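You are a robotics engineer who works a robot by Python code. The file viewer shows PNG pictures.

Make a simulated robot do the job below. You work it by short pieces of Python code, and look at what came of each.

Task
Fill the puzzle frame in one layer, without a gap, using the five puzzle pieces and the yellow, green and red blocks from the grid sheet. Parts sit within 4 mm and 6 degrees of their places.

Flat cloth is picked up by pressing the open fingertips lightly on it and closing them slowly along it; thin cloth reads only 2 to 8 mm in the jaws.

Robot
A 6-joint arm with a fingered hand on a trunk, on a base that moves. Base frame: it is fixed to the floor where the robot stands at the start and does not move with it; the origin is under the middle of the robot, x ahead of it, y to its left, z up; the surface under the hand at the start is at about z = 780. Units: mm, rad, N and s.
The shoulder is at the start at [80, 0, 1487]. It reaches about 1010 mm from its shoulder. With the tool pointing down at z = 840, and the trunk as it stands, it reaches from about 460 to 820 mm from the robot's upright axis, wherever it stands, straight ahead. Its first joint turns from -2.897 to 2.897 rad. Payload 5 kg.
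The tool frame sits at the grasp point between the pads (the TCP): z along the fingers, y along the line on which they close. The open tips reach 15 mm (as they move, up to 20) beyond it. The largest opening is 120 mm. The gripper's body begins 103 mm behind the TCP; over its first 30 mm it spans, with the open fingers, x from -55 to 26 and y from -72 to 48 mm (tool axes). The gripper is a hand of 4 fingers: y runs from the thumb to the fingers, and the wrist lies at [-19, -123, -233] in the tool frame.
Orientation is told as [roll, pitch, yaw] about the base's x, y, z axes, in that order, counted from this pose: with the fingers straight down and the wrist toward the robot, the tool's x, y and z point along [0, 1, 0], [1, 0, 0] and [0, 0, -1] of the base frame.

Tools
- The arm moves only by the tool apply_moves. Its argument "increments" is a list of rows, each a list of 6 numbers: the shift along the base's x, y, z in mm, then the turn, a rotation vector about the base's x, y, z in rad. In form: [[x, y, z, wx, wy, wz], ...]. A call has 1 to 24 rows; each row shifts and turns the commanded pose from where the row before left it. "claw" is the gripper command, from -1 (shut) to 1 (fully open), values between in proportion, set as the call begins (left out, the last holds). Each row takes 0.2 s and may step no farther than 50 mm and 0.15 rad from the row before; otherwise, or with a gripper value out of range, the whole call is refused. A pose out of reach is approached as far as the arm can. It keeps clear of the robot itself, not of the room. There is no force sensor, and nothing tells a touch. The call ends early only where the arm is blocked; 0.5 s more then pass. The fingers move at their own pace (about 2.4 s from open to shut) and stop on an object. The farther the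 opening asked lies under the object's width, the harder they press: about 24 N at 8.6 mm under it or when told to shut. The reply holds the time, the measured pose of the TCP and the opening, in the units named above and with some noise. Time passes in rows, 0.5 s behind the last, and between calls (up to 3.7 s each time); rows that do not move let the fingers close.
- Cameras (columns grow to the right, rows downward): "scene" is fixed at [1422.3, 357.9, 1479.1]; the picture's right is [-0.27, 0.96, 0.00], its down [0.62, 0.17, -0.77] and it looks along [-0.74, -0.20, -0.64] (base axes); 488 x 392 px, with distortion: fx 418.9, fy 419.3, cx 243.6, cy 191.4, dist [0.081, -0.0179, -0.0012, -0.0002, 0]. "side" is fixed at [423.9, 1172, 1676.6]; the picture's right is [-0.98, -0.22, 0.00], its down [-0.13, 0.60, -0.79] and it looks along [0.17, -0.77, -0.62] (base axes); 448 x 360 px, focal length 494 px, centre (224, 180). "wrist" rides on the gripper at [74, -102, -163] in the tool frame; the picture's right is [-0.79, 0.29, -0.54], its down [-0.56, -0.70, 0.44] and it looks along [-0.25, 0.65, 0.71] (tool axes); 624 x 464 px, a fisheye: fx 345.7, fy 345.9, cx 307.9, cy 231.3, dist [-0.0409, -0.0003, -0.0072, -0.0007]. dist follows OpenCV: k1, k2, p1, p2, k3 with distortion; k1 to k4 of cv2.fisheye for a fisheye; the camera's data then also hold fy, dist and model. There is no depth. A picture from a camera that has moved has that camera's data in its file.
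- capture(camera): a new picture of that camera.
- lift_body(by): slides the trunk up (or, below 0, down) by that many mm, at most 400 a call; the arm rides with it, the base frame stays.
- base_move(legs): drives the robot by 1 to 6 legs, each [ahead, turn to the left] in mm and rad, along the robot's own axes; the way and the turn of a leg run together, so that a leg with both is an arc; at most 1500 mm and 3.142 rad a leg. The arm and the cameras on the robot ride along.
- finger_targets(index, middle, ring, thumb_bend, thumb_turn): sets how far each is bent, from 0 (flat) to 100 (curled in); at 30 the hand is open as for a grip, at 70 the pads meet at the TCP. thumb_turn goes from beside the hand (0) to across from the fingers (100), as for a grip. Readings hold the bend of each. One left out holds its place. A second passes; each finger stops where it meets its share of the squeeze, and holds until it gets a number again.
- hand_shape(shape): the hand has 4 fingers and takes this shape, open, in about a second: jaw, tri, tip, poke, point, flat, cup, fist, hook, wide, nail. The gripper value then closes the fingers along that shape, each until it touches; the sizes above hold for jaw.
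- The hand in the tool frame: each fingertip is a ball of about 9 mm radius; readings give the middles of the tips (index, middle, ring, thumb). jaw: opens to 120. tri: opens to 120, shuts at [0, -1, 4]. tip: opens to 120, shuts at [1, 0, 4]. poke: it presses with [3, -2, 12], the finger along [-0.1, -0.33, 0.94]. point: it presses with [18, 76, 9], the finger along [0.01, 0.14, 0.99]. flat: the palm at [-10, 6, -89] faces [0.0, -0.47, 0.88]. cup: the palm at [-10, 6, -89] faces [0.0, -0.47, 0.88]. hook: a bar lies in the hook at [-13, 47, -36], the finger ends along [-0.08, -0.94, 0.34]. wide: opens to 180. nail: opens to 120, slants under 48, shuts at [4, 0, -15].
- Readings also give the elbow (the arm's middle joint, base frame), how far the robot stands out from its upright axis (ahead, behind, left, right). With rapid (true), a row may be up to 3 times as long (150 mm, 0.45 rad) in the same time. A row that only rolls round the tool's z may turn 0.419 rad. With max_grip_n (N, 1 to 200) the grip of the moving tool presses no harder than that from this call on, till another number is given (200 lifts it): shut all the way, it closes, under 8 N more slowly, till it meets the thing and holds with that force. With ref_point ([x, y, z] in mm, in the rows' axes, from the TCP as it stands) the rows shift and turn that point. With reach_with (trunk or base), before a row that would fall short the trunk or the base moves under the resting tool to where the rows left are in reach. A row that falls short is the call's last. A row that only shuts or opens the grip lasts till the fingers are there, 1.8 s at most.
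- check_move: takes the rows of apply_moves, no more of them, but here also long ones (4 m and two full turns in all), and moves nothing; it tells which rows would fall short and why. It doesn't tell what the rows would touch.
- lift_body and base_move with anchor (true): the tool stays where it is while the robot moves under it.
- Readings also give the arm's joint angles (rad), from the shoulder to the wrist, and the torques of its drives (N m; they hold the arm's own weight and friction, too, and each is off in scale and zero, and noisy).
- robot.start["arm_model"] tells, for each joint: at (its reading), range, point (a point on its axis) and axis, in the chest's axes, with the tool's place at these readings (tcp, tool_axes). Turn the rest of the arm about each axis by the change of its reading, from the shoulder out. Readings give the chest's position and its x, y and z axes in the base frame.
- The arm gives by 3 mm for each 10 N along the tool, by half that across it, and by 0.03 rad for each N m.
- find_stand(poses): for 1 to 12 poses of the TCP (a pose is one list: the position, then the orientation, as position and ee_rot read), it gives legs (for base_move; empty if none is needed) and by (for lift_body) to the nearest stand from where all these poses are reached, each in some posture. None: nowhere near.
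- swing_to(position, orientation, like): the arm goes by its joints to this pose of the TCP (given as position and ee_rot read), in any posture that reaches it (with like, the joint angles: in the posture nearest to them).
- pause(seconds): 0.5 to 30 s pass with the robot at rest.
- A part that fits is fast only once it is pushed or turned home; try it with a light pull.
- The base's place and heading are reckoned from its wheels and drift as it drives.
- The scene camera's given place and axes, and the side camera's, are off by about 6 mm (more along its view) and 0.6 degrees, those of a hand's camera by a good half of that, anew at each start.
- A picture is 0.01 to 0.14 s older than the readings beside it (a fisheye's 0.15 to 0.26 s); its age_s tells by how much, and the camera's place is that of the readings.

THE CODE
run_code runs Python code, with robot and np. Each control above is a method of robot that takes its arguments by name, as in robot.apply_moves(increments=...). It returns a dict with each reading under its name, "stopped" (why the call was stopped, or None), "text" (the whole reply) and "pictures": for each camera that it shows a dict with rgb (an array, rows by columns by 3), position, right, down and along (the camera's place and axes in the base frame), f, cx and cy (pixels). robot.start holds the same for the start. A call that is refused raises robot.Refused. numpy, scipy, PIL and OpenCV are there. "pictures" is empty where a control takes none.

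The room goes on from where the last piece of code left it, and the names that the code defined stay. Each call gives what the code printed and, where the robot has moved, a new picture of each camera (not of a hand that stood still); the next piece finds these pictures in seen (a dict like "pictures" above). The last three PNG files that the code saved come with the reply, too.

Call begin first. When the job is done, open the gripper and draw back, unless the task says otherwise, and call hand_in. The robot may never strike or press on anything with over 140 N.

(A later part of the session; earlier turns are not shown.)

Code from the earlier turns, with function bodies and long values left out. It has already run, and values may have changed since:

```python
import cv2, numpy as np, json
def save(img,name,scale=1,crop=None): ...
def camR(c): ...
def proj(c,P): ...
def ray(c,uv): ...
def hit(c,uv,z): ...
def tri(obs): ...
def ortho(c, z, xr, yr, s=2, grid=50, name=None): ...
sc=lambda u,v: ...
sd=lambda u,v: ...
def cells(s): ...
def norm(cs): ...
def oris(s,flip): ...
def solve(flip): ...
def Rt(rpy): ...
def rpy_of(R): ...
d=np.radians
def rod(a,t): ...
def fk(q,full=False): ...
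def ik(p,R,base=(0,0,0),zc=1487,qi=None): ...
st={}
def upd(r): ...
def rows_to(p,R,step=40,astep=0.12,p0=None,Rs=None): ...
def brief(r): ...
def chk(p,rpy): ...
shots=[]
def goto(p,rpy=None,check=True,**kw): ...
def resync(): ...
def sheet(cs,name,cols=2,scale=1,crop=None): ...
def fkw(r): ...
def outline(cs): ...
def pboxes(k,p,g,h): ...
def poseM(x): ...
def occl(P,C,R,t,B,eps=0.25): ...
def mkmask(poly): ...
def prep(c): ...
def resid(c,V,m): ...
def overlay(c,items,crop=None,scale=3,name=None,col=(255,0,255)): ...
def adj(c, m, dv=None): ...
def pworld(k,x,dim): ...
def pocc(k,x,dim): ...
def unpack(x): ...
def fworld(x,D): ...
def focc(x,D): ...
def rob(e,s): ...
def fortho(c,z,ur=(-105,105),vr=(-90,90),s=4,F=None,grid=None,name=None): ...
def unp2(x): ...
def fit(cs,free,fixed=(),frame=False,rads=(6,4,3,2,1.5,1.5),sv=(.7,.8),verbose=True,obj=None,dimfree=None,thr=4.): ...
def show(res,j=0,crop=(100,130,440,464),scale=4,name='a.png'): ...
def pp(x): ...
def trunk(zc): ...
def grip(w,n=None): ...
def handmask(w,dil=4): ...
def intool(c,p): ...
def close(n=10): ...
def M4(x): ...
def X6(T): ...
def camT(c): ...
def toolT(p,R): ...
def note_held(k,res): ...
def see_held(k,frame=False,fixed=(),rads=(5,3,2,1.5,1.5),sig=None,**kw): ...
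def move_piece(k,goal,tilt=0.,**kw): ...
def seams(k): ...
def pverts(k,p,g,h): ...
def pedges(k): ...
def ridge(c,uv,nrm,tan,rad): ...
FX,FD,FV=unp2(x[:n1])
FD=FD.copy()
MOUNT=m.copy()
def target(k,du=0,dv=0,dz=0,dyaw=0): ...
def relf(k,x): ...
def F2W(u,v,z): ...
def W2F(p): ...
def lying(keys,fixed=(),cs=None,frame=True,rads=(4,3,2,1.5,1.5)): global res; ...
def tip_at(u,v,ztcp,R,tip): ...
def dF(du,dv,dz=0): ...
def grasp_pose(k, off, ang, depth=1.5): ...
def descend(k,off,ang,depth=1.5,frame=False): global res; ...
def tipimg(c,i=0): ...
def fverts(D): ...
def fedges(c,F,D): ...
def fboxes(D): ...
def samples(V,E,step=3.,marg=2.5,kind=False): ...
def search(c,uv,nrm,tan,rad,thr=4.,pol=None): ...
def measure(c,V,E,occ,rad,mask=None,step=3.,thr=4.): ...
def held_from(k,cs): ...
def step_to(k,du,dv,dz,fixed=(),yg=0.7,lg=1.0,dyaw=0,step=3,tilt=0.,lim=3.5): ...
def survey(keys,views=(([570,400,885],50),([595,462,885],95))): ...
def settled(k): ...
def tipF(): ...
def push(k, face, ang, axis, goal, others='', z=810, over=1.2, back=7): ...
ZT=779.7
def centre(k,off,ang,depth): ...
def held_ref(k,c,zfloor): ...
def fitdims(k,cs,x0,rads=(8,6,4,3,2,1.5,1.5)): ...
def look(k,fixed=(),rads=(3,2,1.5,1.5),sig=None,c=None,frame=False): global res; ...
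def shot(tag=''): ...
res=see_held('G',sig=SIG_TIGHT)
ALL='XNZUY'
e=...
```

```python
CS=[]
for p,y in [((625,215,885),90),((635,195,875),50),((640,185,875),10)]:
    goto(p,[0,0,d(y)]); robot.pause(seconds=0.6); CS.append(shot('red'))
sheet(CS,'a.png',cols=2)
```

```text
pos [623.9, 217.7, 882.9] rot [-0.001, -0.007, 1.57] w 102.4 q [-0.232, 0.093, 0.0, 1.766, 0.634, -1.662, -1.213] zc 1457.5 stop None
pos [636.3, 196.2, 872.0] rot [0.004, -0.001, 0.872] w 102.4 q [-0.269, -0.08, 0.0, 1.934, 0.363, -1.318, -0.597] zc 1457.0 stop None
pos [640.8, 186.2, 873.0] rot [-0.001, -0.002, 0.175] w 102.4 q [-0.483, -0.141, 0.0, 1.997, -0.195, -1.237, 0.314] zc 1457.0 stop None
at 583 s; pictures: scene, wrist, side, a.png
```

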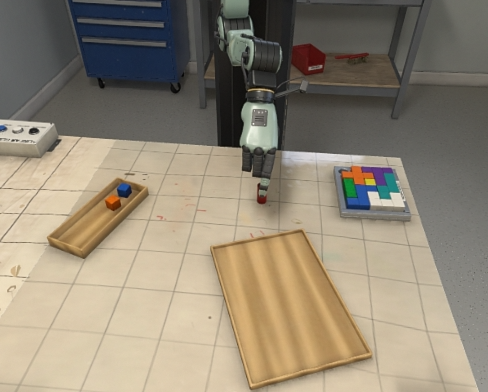

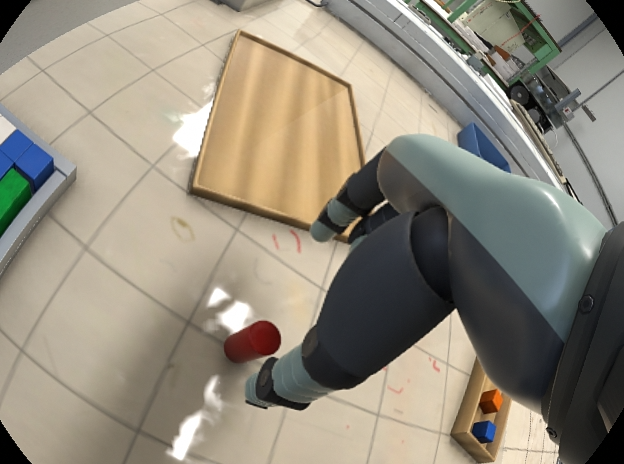

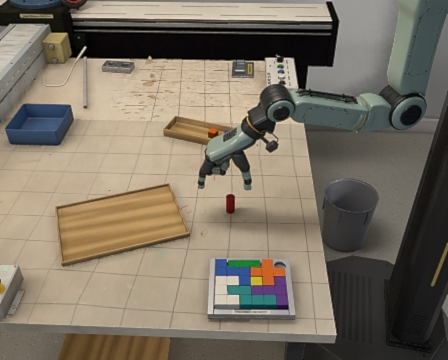

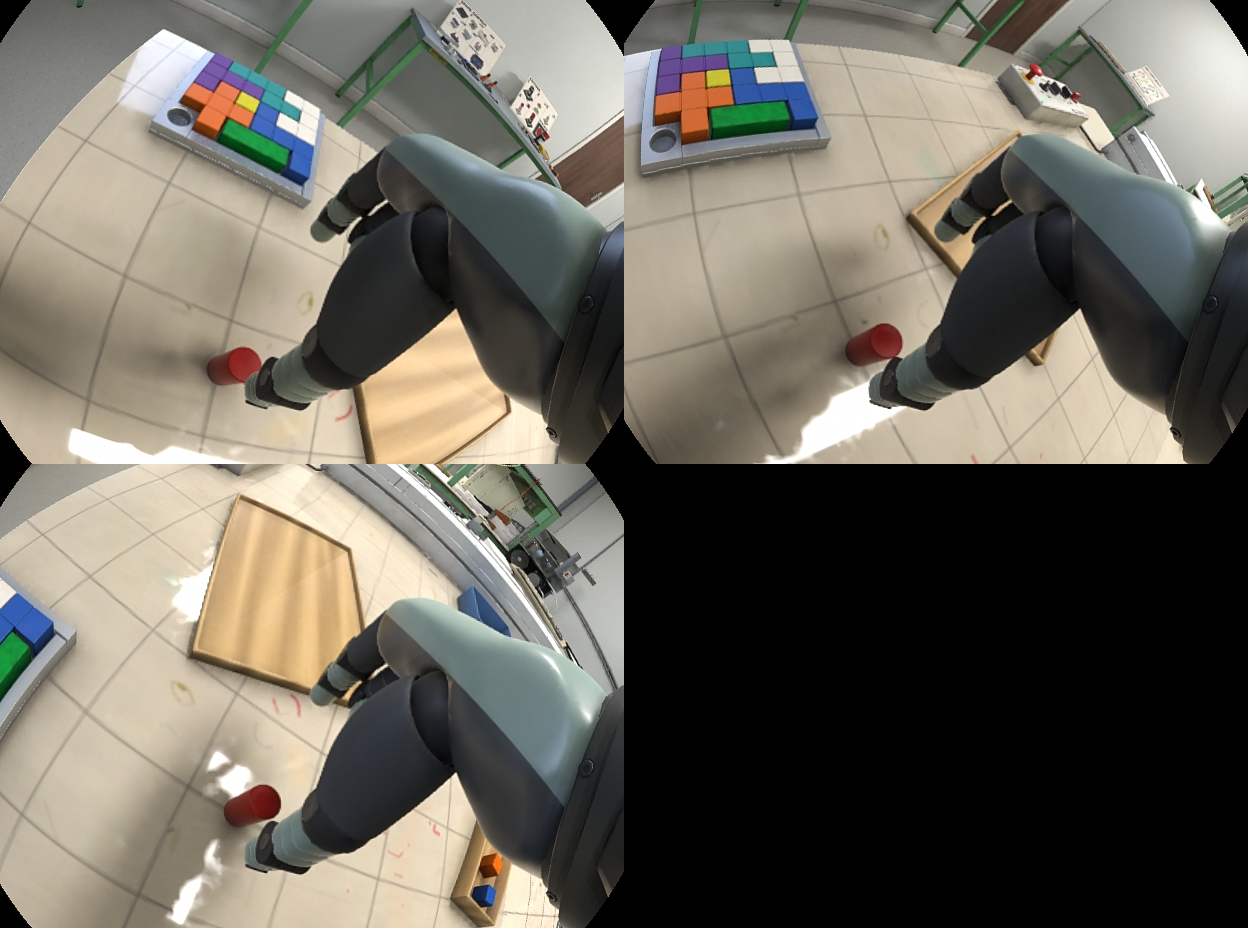

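```python
import cv2
from scipy.optimize import least_squares
from scipy.spatial import ConvexHull
from scipy.spatial.transform import Rotation as Rot
from scipy.ndimage import map_coordinates
def cylpts(base,ax,r,h,n=72):
    ax=ax/np.linalg.norm(ax); e1=np.cross(ax,[0,1,0]); e1/=np.linalg.norm(e1); e2=np.cross(ax,e1)
    t=np.linspace(0,2*np.pi,n,endpoint=False); C=np.cos(t)[:,None]*e1+np.sin(t)[:,None]*e2
    return base+r*C, base+ax*h+r*C
def redpts(c,seed=None):
    im=c['rgb'].astype(float); s=im.sum(2)+1e-6
    red=(im[...,0]>2.0*im[...,1])&(im[...,0]>2.0*im[...,2])&(im[...,0]>35)&(im[...,1]<1.5*im[...,2]+12)
    n,lab,stt,cen=cv2.connectedComponentsWithStats(red.astype(np.uint8))
    if seed is None: k=1+np.argmax(stt[1:,4])
    else:
        k=1+np.argmin([np.linalg.norm(cen[i]-seed)+(1e3 if stt[i,4]<60 else 0) for i in range(1,n)])
    return lab==k
for c in CS:
    m=redpts(c); print(m.sum(), np.argwhere(m).mean(0)[::-1], hit(adj(c,MOUNT),np.argwhere(m).mean(0)[::-1],ZT+25))
sheet(CS,'a.png',cols=3,scale=5,crop=(190,300,300,400))
```

```text
1006 [239.372 364.13 ] [[629.914 185.837 804.7  ]]
1321 [253.491 342.919] [[631.928 181.342 804.7  ]]
1430 [254.053 340.941] [[630.226 180.06  804.7  ]]
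at 583 s; pictures: a.png
```

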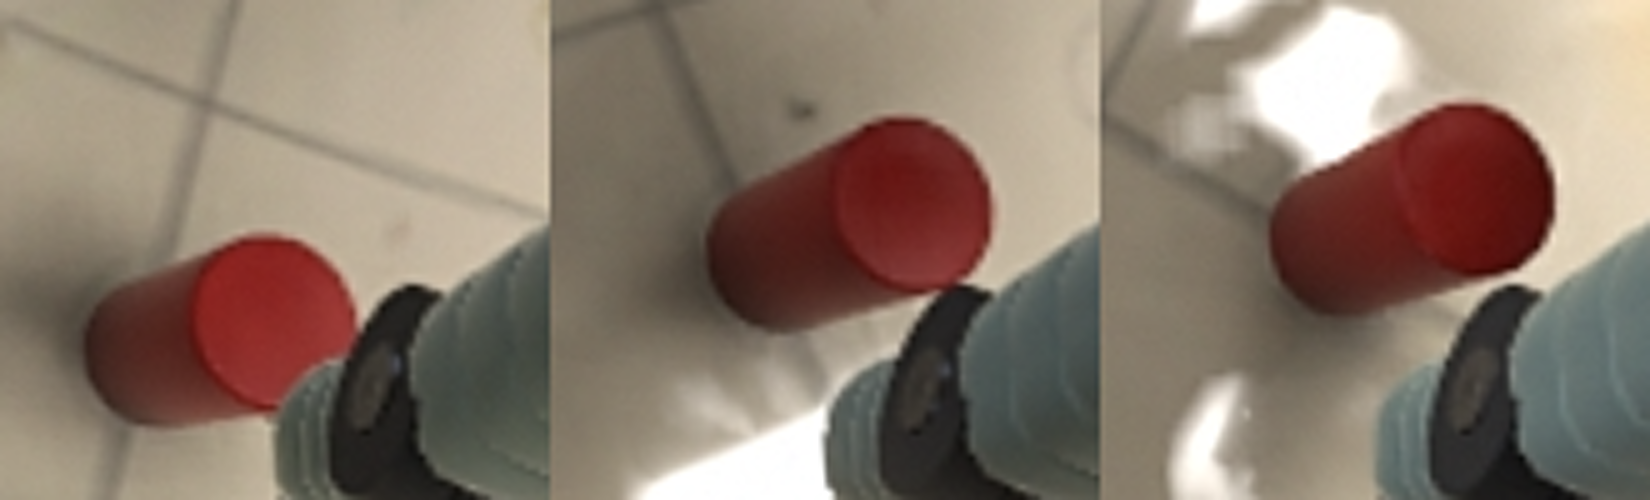

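```python
def cyl_frame(x):
    ax=Rot.from_rotvec([x[3]/1000,x[4]/1000,0]).apply([0,0,1]); e1=np.cross([0,1,0],ax); e1/=np.linalg.norm(e1); return ax,e1,np.cross(ax,e1)
def cyl_samples(c,x,r,h,top_inner=False):
    # x: base centre(3), tilt about x,y (mrad). returns params (theta,s,kind)
    ax,e1,e2=cyl_frame(x); q=c['position']-x[:3]; a,b=q@e1,q@e2; th0=np.arctan2(b,a); al=np.arccos(r/np.hypot(a,b))
    S=[(t,0,0) for t in np.linspace(th0-al+.1,th0+al-.1,22)]+[(t,1,1) for t in np.linspace(th0+al+.1,th0-al+2*np.pi-.1,26)]
    S+=[(sg,s,2) for sg in(-1,1) for s in np.linspace(.06,.94,18)]
    if top_inner: S+=[(t,1,3) for t in np.linspace(th0-al+.3,th0+al-.3,18)]
    return np.array(S)
def cyl_world(c,x,r,h,S):
    ax,e1,e2=cyl_frame(x); q=c['position']-x[:3]; a,b=q@e1,q@e2; th0=np.arctan2(b,a); al=np.arccos(r/np.hypot(a,b))
    th=np.where(S[:,2]==2,th0+S[:,0]*al,S[:,0]); rad=np.cos(th)[:,None]*e1+np.sin(th)[:,None]*e2
    P=x[:3]+r*rad+S[:,1:2]*h*ax; T=np.where((S[:,2]==2)[:,None],ax,np.cross(ax,rad)); return P,T
def cyl_meas(c,x,r,h,rad,occ=(),keep=None,usemask=True):
    S=cyl_samples(c,x,r,h); P,T=cyl_world(c,x,r,h,S); uv=proj(c,P); tan=proj(c,P+T*.3)-uv; tan/=np.linalg.norm(tan,axis=1)[:,None]; nrm=np.c_[-tan[:,1],tan[:,0]]
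    ctr=proj(c,(x[:3]+cyl_frame(x)[0]*h/2)[None])[0]; nrm*=np.sign(((uv-ctr)*nrm).sum(1))[:,None]
    H,W=c['rgb'].shape[:2]; ii=np.clip(np.round(uv).astype(int),0,[W-1,H-1]); ok=np.ones(len(S),bool)
    if usemask and c.get('model')=='fisheye': ok&=~c['mask'][ii[:,1],ii[:,0]]
    for R,tt,B in occ: ok&=~occl(P,c['position'],R,tt,B)
    if keep is not None: ok&=keep(S,P,uv)
    off,g,good=search(c,uv,nrm,tan,rad,5.); ok&=good
    e=uv+nrm*off[:,None]; im=c['rgb'].astype(float); q=e-nrm*2; col=np.stack([map_coordinates(im[...,k],[q[:,1],q[:,0]],order=1) for k in range(3)],-1)
    ok&=(col[:,0]>1.25*col[:,1])&(col[:,1]<1.35*col[:,2]+8)
    return dict(S=S[ok],uv=e[ok],n=nrm[ok])
def cyl_fit(cs,x0,sg,r,h,rh=(1e-3,1e-3),rads=(7,5,3,2,2),sv=(.7,.8),fixedcams=False,occ=(),keep=None,usemask=True):
    X0=np.r_[x0,r,h,np.zeros(6*len(cs))]; SG=np.r_[sg,rh,np.tile([sv[0]]*3+[sv[1]]*3,len(cs))]; z=np.zeros(len(X0))
    def un(z):
        X=X0+z*SG; return X[:5],X[5],X[6],(cs if fixedcams else [adj(c,MOUNT,X[7+6*j:13+6*j]) for j,c in enumerate(cs)])
    for rad in rads:
        x,r_,h_,cc=un(z); M=[cyl_meas(c,x,r_,h_,rad,occ,keep,usemask) for c in cc]
        def parts(z):
            x,r_,h_,cc=un(z); return [((proj(c,cyl_world(c,x,r_,h_,m['S'])[0])-m['uv'])*m['n']).sum(1) for c,m in zip(cc,M)]
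        s=least_squares(lambda z:np.r_[rob(np.concatenate(parts(z)),rad/5)*1.5,z],z,max_nfev=10); z=s.x
    x,r_,h_,cc=un(z); sd=np.sqrt(np.diag(np.linalg.inv(s.jac.T@s.jac)))*SG
    print('cyl',x.round(2),'r',round(r_,2),'h',round(h_,2),'sd',sd[:7].round(2),[(len(e),round(float(np.sqrt(np.mean(e**2))),2)) for e in parts(z)])
    return dict(x=x,r=r_,h=h_,cc=cc,M=M)
def cyl_show(res,crop,scale=6,name='a.png',extra=None):
    ims=[]
    for c,m in zip(res['cc'],res['M']):
        im=cv2.resize(np.ascontiguousarray(c['rgb'][crop[1]:crop[3],crop[0]:crop[2]]),None,fx=scale,fy=scale,interpolation=cv2.INTER_CUBIC)
        f=lambda u:tuple(np.round((u+.5-crop[:2])*scale-.5).astype(int).tolist())
        for u in proj(c,cyl_world(c,res['x'],res['r'],res['h'],cyl_samples(c,res['x'],res['r'],res['h'],True))[0]): cv2.circle(im,f(u),1,(0,255,255),-1)
        for u in m['uv']: cv2.circle(im,f(u),1,(255,255,0),-1)
        if extra is not None:
            for u in proj(c,extra): cv2.circle(im,f(u),1,(255,0,255),-1)
        ims.append(im)
    from PIL import Image; Image.fromarray(np.hstack(ims)).save(name)
cr=cyl_fit(CS,[629,180,ZT,0,0],[5,5,.3,.01,.01],12.5,50,rh=(1,3))
cyl_show(cr,(200,305,295,395))
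```

```text
cyl [626.21 180.63 779.66  -0.    -0.  ] r 12.26 h 49.64 sd [0.47 0.43 0.3  0.01 0.01 0.07 0.39] [(68, 0.16), (72, 0.16), (73, 0.16)]
at 583 s; pictures: a.png
```

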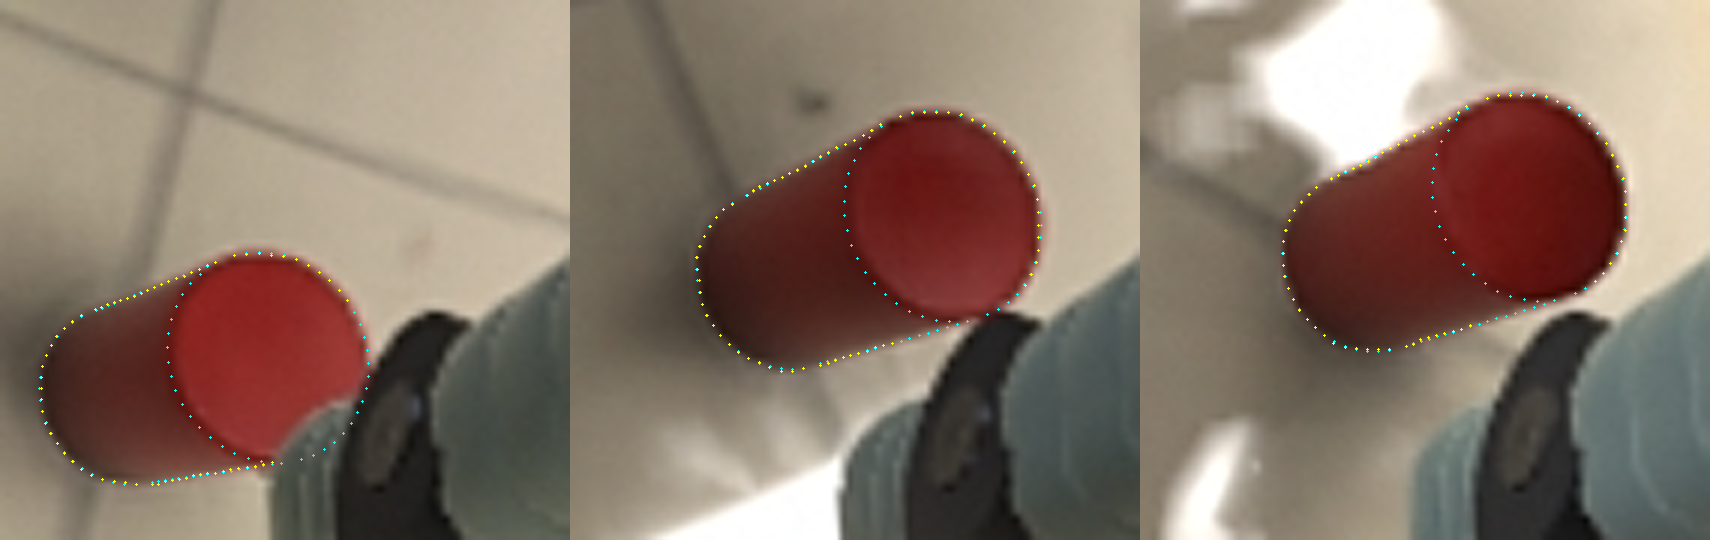

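```python
print(chk([467,367,833],[0,0,d(50)])[:60])
YC=50
goto([626.2,180.6,870],[0,0,d(YC)]); grip(44)
print(st['r']['fingertips'])
goto([626.2,180.6,850],step=10); robot.pause(seconds=.5); c=shot('red')
cr2=cyl_fit([c],cr['x'],[2,2,.2,.01,.01],12.3,49.7,sv=(.05,.05),rads=(4,3,2,2))
def tooloff(c,P): return c['tR'].T@(np.array(P)-c['tp'])
print('top in tool',tooloff(c,cr2['x'][:3]+[0,0,50]), c['tp'])
cyl_show(cr2,(200,250,360,410),scale=5)
```

```text
every row is in reach
fingertips at the last pose, as now be
pos [627.5, 182.2, 868.3] rot [-0.005, -0.002, 0.872] w 102.4 q [-0.237, -0.115, 0.0, 1.957, 0.377, -1.311, -0.635] zc 1457.0 stop None
w 44.8 [-0.3, 31.3, 5.6] [0.4, -32.0, 2.3] None
[[-0.3, 31.3, 5.6], [-11.2, -5.4, -55.1], [-33.6, -8.0, -65.0], [0.4, -32.0, 2.3]]
pos [627.6, 183.0, 849.1] rot [-0.001, -0.001, 0.87] w 44.8 q [-0.237, -0.12, 0.0, 1.904, 0.382, -1.258, -0.653] zc 1457.0 stop None
cyl [625.9  180.68 779.72  -0.     0.  ] r 12.3 h 49.7 sd [0.17 0.1  0.19 0.01 0.01 0.   0.  ] [(67, 0.21)]
top in tool [-0.261 -2.682 19.379] [627.4 182.9 849.1]
at 589 s; pictures: scene, wrist, side, a.png
```

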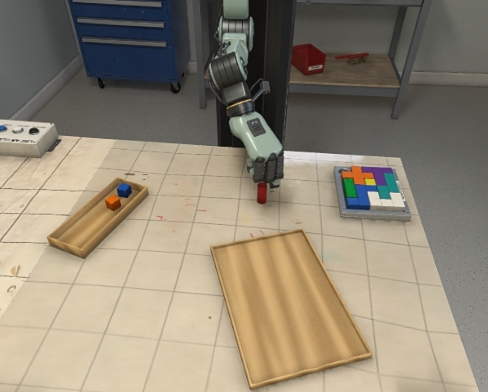

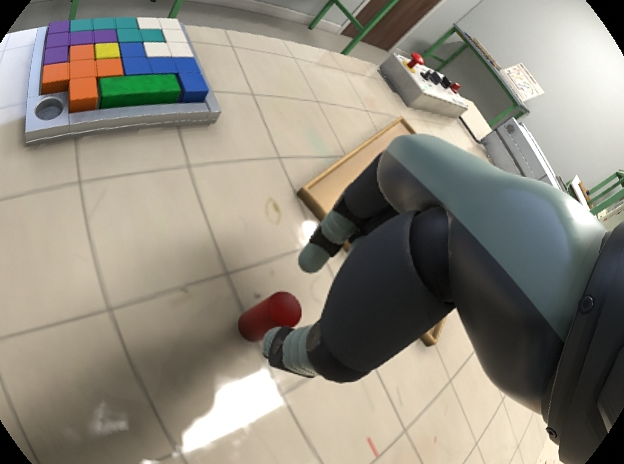

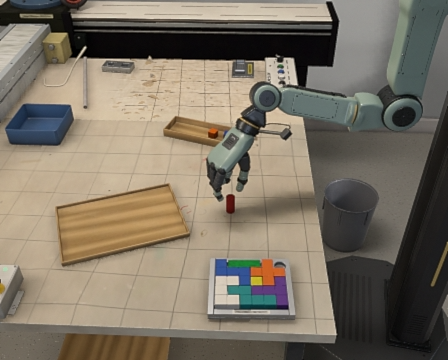

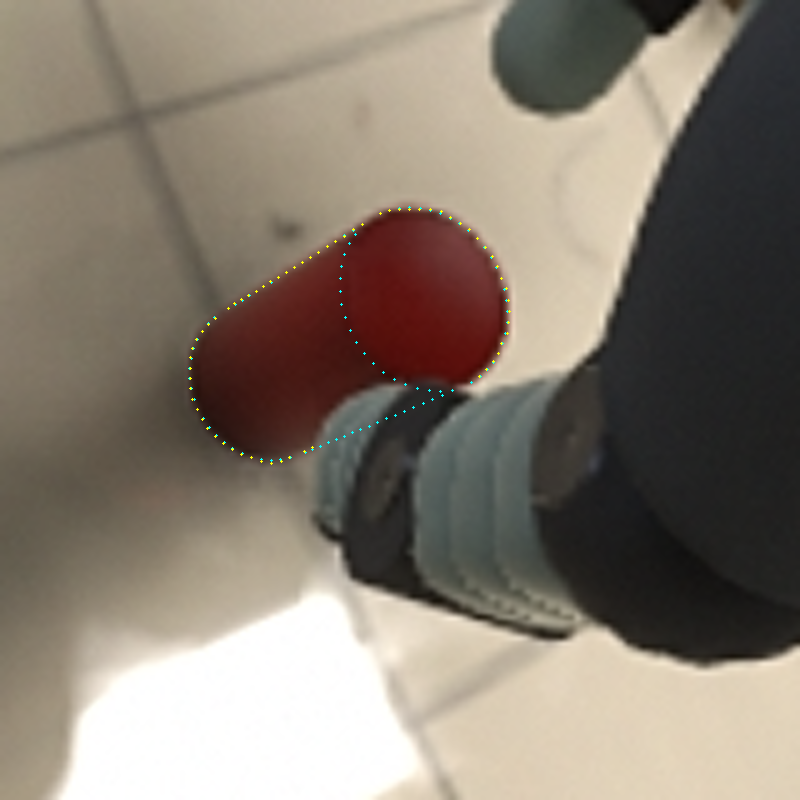

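```python
o=tooloff(c,cr2['x'][:3]+[0,0,50]); dp=c['tR']@np.array([o[0]-0.2,o[1]+0.3,0]); dp[2]=0
goto(st['cp']+dp,step=5); goto([*st['cp'][:2],826.5],step=6); robot.pause(seconds=.5); c=shot('red')
cr2=cyl_fit([c],cr['x'],[2,2,.2,.01,.01],12.3,49.7,sv=(.05,.05),rads=(4,3,2,2))
print('top in tool',tooloff(c,cr2['x'][:3]+[0,0,50]), c['tp'])
cyl_show(cr2,(200,230,360,390),scale=5)
```

```text
pos [626.1, 179.6, 849.0] rot [-0.001, -0.001, 0.87] w 44.8 q [-0.232, -0.124, 0.0, 1.908, 0.386, -1.26, -0.66] zc 1457.0 stop None
pos [625.0, 180.1, 825.0] rot [-0.001, -0.001, 0.87] w 44.8 q [-0.232, -0.129, 0.0, 1.841, 0.394, -1.194, -0.688] zc 1457.0 stop None
cyl [626.47 181.18 779.6   -0.    -0.  ] r 12.3 h 49.7 sd [0.17 0.1  0.19 0.01 0.01 0.   0.  ] [(68, 0.17)]
top in tool [-0.362  1.853 -4.6  ] [625. 180. 825.]
at 592 s; pictures: scene, wrist, side, a.png
```

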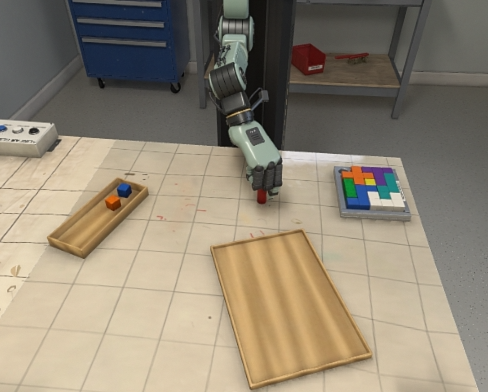

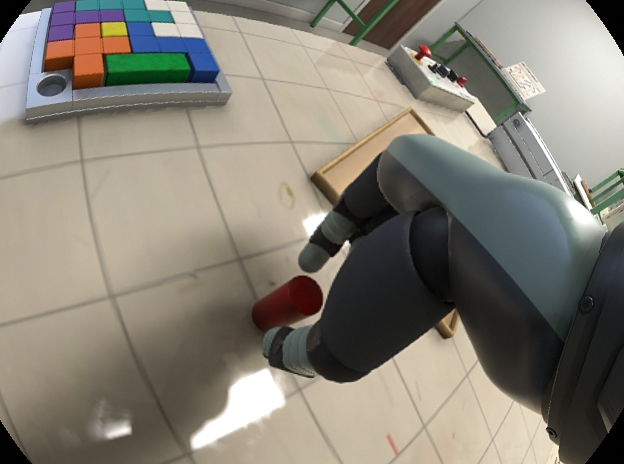

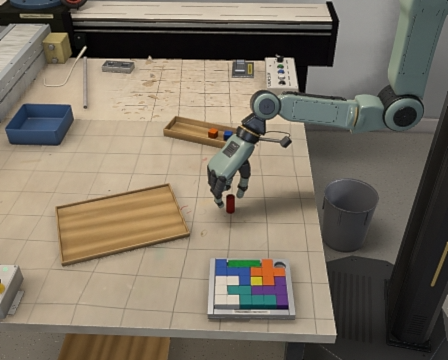

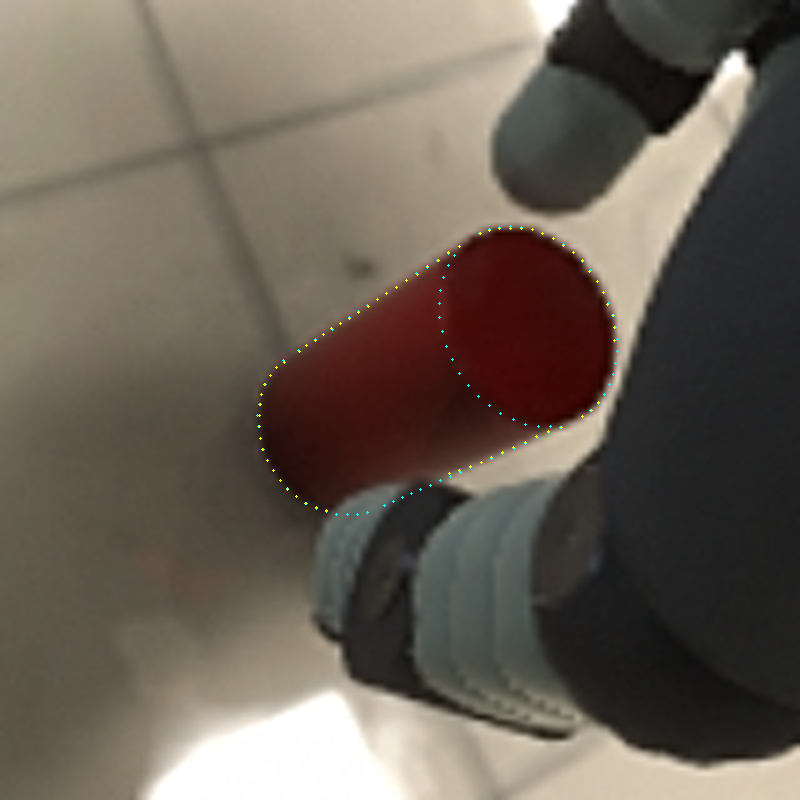

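```python
o=tooloff(c,cr2['x'][:3]+[0,0,50]); dp=c['tR']@np.array([0.7*(o[0]-0.1),0.7*(o[1]+0.3),0]); dp[2]=0
goto(st['cp']+dp,step=5); grip(32); robot.pause(seconds=.5); c=shot('red')
cr2=cyl_fit([c],cr['x'],[2,2,.2,.01,.01],12.3,49.7,sv=(.05,.05),rads=(4,3,2,2))
print('top in tool',tooloff(c,cr2['x'][:3]+[0,0,50]), c['tp'])
cyl_show(cr2,(200,230,360,390),scale=5)
```

```text
pos [629.2, 180.8, 824.5] rot [-0.001, -0.001, 0.87] w 44.8 q [-0.236, -0.126, 0.0, 1.838, 0.394, -1.192, -0.684] zc 1457.0 stop None
w 33.3 [0.7, 25.6, 4.7] [-0.1, -26.5, 3.5] None
cyl [627.01 182.11 779.67  -0.    -0.  ] r 12.3 h 49.7 sd [0.17 0.1  0.19 0.01 0.01 0.   0.  ] [(59, 0.15)]
top in tool [ 2.438 -0.348 -5.074] [629.1 180.8 824.6]
at 596 s; pictures: scene, wrist, side, a.png
```

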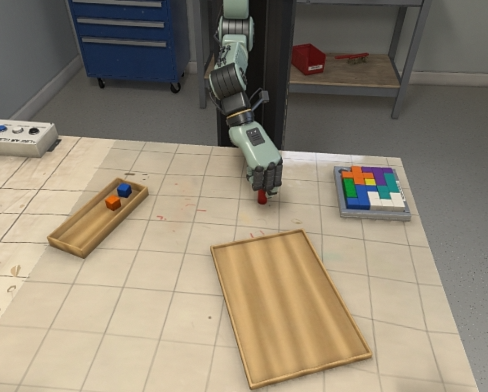

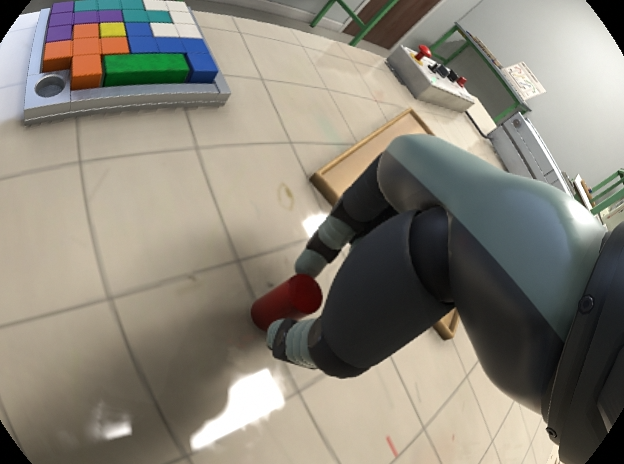

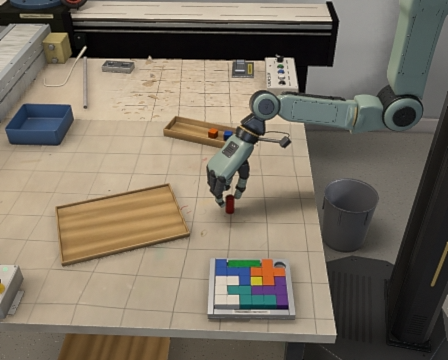

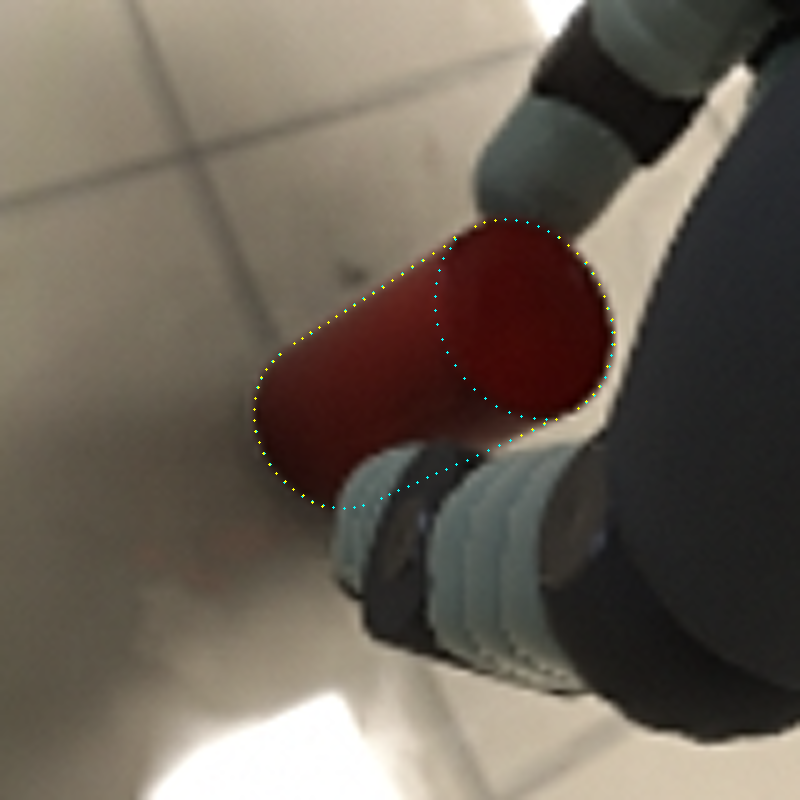

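```python
for s_ in shots[-3:]:
    q=cyl_fit([s_],cr['x'],[2,2,.2,.01,.01],12.3,49.7,sv=(.05,.05),rads=(4,3,2,2)); print(intool(q['cc'][0],q['x'][:3]+[0,0,50]))
```

```text
cyl [625.9  180.68 779.72  -0.     0.  ] r 12.3 h 49.7 sd [0.17 0.1  0.19 0.01 0.01 0.   0.  ] [(67, 0.21)]
[-0.261 -2.682 19.379]
cyl [626.47 181.18 779.6   -0.    -0.  ] r 12.3 h 49.7 sd [0.17 0.1  0.19 0.01 0.01 0.   0.  ] [(68, 0.17)]
[-0.362  1.853 -4.6  ]
cyl [627.01 182.11 779.67  -0.    -0.  ] r 12.3 h 49.7 sd [0.17 0.1  0.19 0.01 0.01 0.   0.  ] [(59, 0.15)]
[ 2.438 -0.348 -5.074]
at 596 s; pictures: none, as the robot has not moved
```

```python
Ps=np.array([s_['tR'].T@(s_['position']-s_['tp']) for s_ in shots if 'tR' in s_]); Rs=Rot.from_matrix([s_['tR'].T@camR(s_).T for s_ in shots if 'tR' in s_])
TC=np.eye(4); TC[:3,:3]=Rs.mean().as_matrix(); TC[:3,3]=Ps.mean(0); print(len(Ps),Ps.mean(0),Ps.std(0),(Rs*Rs.mean().inv()).as_rotvec().std(0)*1000)
def toolT(c): return camT(c)@np.linalg.inv(TC)
def intool2(c,P): return (np.linalg.inv(toolT(c))@np.r_[P,1])[:3]
for s_ in shots[-3:]:
    q=cyl_fit([s_],cr['x'],[2,2,.2,.01,.01],12.3,49.7,sv=(.05,.05),rads=(4,3,2,2)); print(intool2(s_,q['x'][:3]+[0,0,50]), toolT(s_)[:3,3], s_['tp'], fkw(s_['rd'])[0], s_['age_s'])
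c=shot('red'); q=cyl_fit([c],cr['x'],[2,2,.2,.01,.01],12.3,49.7,sv=(.05,.05),rads=(4,3,2,2)); print(intool2(c,q['x'][:3]+[0,0,50]), toolT(c)[:3,3], c['tp'],fkw(c['rd'])[0])
```

```text
205 [  74.068 -101.689 -162.836] [0.883 0.886 0.838] [1.202 1.242 1.449]
cyl [625.9  180.68 779.72  -0.     0.  ] r 12.3 h 49.7 sd [0.17 0.1  0.19 0.01 0.01 0.   0.  ] [(67, 0.21)]
[-0.991 -2.099 19.828] [626.464 182.932 849.547] [627.4 182.9 849.1] [627.052 182.63  849.547] 0.238
cyl [626.47 181.18 779.6   -0.    -0.  ] r 12.3 h 49.7 sd [0.17 0.1  0.19 0.01 0.01 0.   0.  ] [(68, 0.17)]
[-0.135 -0.244 -5.312] [626.534 181.457 824.291] [625. 180. 825.] [626.035 180.58  824.95 ] 0.255
cyl [627.01 182.11 779.67  -0.    -0.  ] r 12.3 h 49.7 sd [0.17 0.1  0.19 0.01 0.01 0.   0.  ] [(59, 0.15)]
[ 0.62  0.41 -5.08] [627.225 181.385 824.593] [629.1 180.8 824.6] [627.27  181.862 825.129] 0.239
cyl [627.01 182.11 779.68  -0.    -0.  ] r 12.3 h 49.7 sd [0.17 0.1  0.19 0.01 0.01 0.   0.  ] [(59, 0.15)]
[ 0.625  0.409 -5.084] [627.229 181.385 824.593] [629.1 180.8 824.6] [627.27  181.862 825.129]
at 596 s; pictures: scene, wrist, side
```

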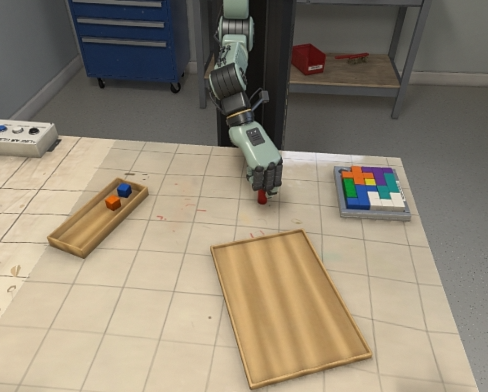

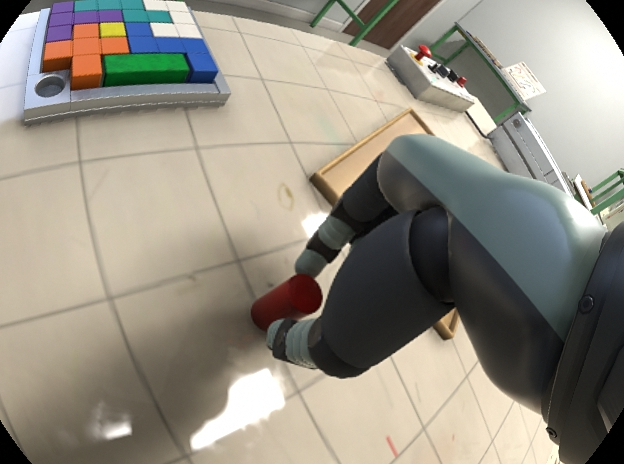

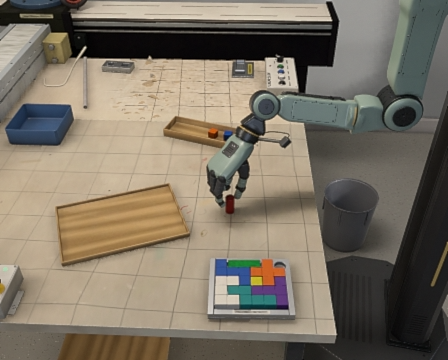

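```python
cpre=c; qpre=q
close(7); c=shot('heldR'); c0=c
q=cyl_fit([c],qpre['x'],[2,2,.2,50,50],12.3,49.7,sv=(.02,.02),rads=(4,3,2,2)); print('base',intool2(c,q['x'][:3]),'top',intool2(c,q['x'][:3]+50*cyl_frame(q['x'])[0]))
cyl_show(q,(200,230,360,390),scale=5)
```

```text
w 21.2 [0.7, 19.3, 5.0] [-0.1, -20.8, 2.5] None
cyl [626.95 181.87 779.65 -14.14   8.6 ] r 12.3 h 49.7 sd [0.19 0.16 0.2  6.06 6.92 0.   0.  ] [(54, 0.32)]
base [ 0.651  0.165 44.934] top [ 0.65   0.996 -5.058]
at 599 s; pictures: scene, wrist, side, a.png
```

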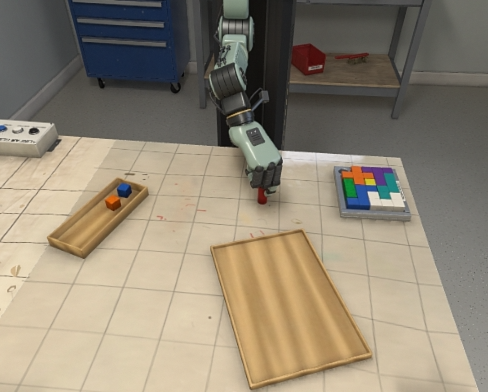

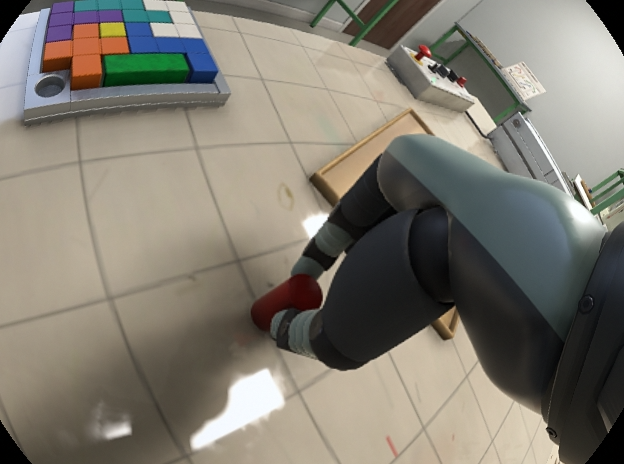

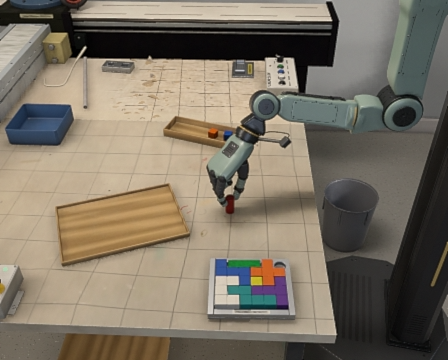

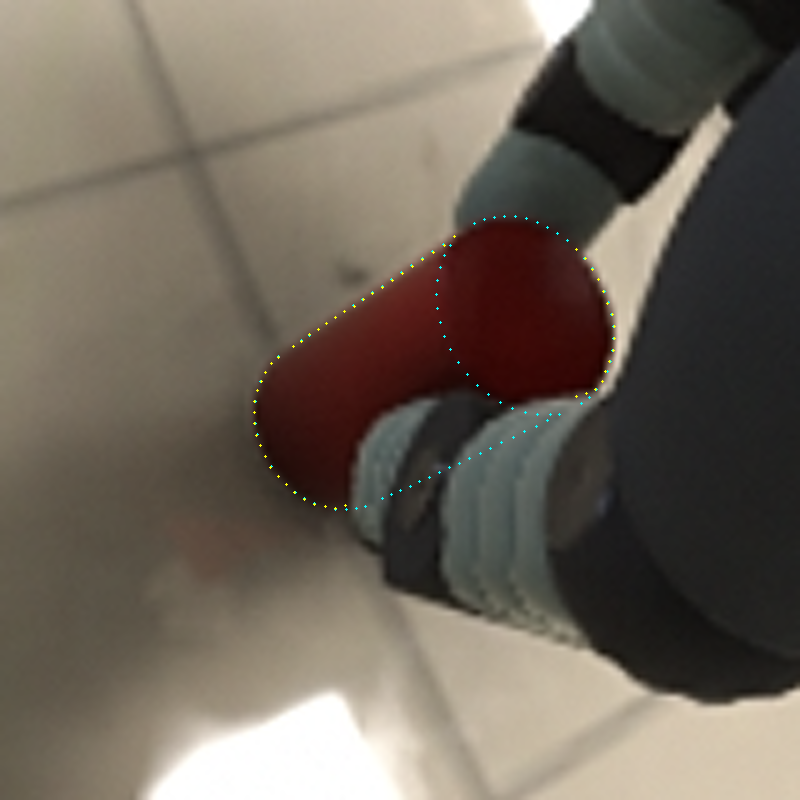

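```python
TH=np.array([(342,800),(340,500),(345,440),(385,390),(450,382),(560,385),(612,378),(800,378),(800,800)])/5+[200,230]
def keepR(S,P,uv): return np.array([cv2.pointPolygonTest(TH.astype(np.float32),(float(u[0]),float(u[1])),False)<0 for u in uv])
q0=cyl_fit([c0],qpre['x'],[2,2,.2,50,50],12.3,49.7,sv=(.02,.02),rads=(3,2,2),keep=keepR,usemask=False)
def rep(c,q):
    b=intool2(c,q['x'][:3]); t=intool2(c,q['x'][:3]+50*cyl_frame(q['x'])[0]); print('  base',b.round(2),'top',t.round(2),'tilt deg',np.degrees(q['x'][3:]/1000).round(1)); return b,t
BT=rep(c0,q0); BT0=BT
def x_from(c,BT):
    T=toolT(c); b=(T@np.r_[BT[0],1])[:3]; t=(T@np.r_[BT[1],1])[:3]; a=(t-b)/np.linalg.norm(t-b); return np.r_[b,-a[1]*1000,a[0]*1000]
goto(st['cp']+[0,0,16],step=4); robot.pause(seconds=.5); c=shot('heldR')
q=cyl_fit([c],x_from(c,BT),[2,2,.3,50,50],12.3,49.7,sv=(.02,.02),rads=(4,3,2,2),keep=keepR,usemask=False); BT=rep(c,q); print(c['rd']['width'])
cyl_show(q,(200,230,360,390),scale=5)
```

```text
cyl [626.92 181.89 779.68 -10.03   9.15] r 12.3 h 49.7 sd [0.19 0.16 0.2  4.94 6.34 0.   0.  ] [(59, 0.16)]
  base [ 0.69  0.16 44.91] top [ 0.54  0.85 -5.09] tilt deg [-0.6  0.5]
pos [627.2, 181.4, 841.2] rot [-0.003, -0.001, 0.87] w 21.2 q [-0.232, -0.124, 0.0, 1.881, 0.389, -1.236, -0.668] zc 1457.0 stop None
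cyl [626.81 180.31 794.31 -11.42   7.87] r 12.3 h 49.7 sd [0.22 0.16 0.3  5.11 6.7  0.   0.  ] [(59, 0.19)]
  base [ 0.65  0.18 44.91] top [ 0.57  0.85 -5.09] tilt deg [-0.7  0.5]
21.2
at 601 s; pictures: scene, wrist, side, a.png
```

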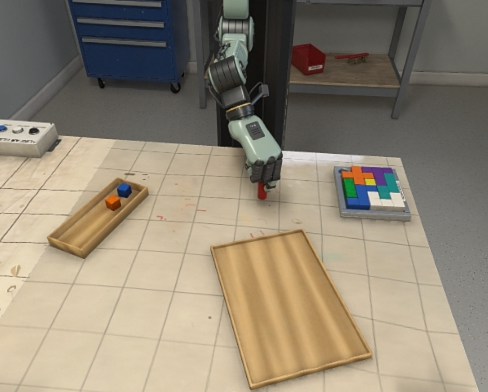

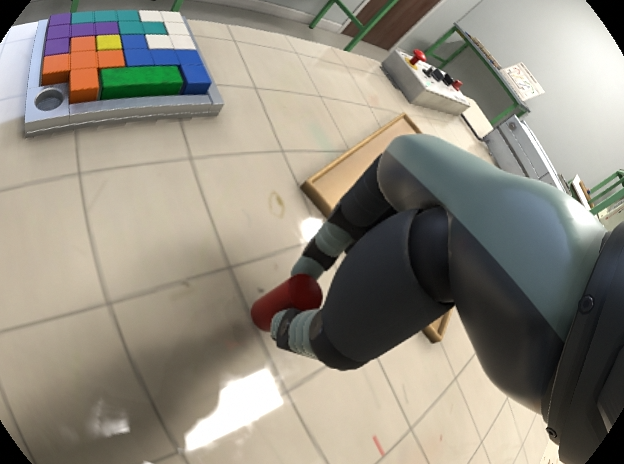

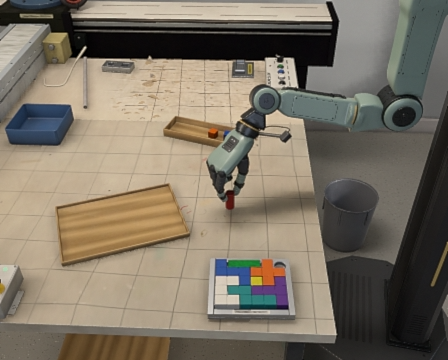

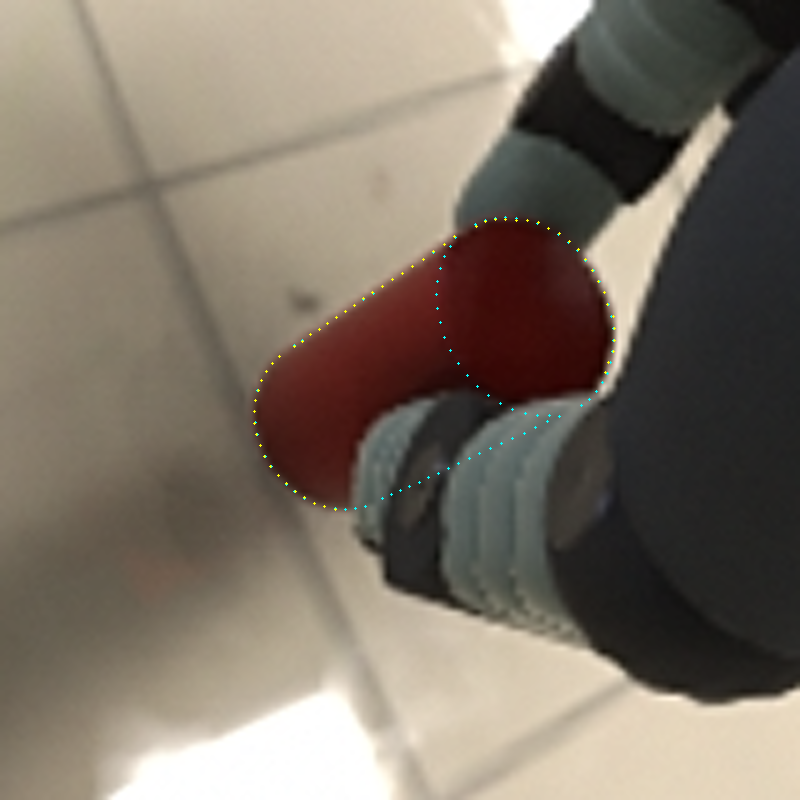

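```python
goto([*st['cp'][:2],880],step=12); S0=F2W(-71.3,-57.8,0); print(S0)
goto([S0[0]+12,S0[1]-12,878],step=20); robot.pause(seconds=.6); c=shot('heldR')
q=cyl_fit([c],x_from(c,BT),[2,2,.3,50,50],12.3,49.7,sv=(.02,.02),rads=(3,2,2),keep=keepR,usemask=False); BT=rep(c,q); print(c['rd']['width'])
t=np.linspace(0,2*np.pi,48,endpoint=False)
def ring(u,v,r,z=0): return np.array([F2W(u+r*np.cos(a),v+r*np.sin(a),z) for a in t])
print(ring(-71.3,-57.8,13.5)[0])
cyl_show(q,(170,250,350,420),scale=5,extra=ring(-71.3,-57.8,13.5,FX[2] if S0[2]<100 else 0))
```

```text
pos [626.5, 181.5, 879.6] rot [-0.003, -0.001, 0.87] w 21.3 q [-0.234, -0.115, 0.0, 1.986, 0.375, -1.339, -0.623] zc 1457.0 stop None
[467.338 367.055   0.   ]
pos [480.5, 357.2, 876.5] rot [0.002, 0.0, 0.876] w 21.3 q [-0.963, -0.169, 0.0, 2.028, -0.056, -1.216, 0.093] zc 1457.0 stop None
cyl [480.5  359.07 830.1   -7.37  13.95] r 12.3 h 49.7 sd [0.22 0.17 0.3  5.2  6.73 0.   0.  ] [(60, 0.26)]
  base [ 0.93  0.24 44.91] top [ 0.71  0.96 -5.09] tilt deg [-0.4  0.8]
21.2
[480.561 369.775   0.   ]
at 607 s; pictures: scene, wrist, side, a.png
```

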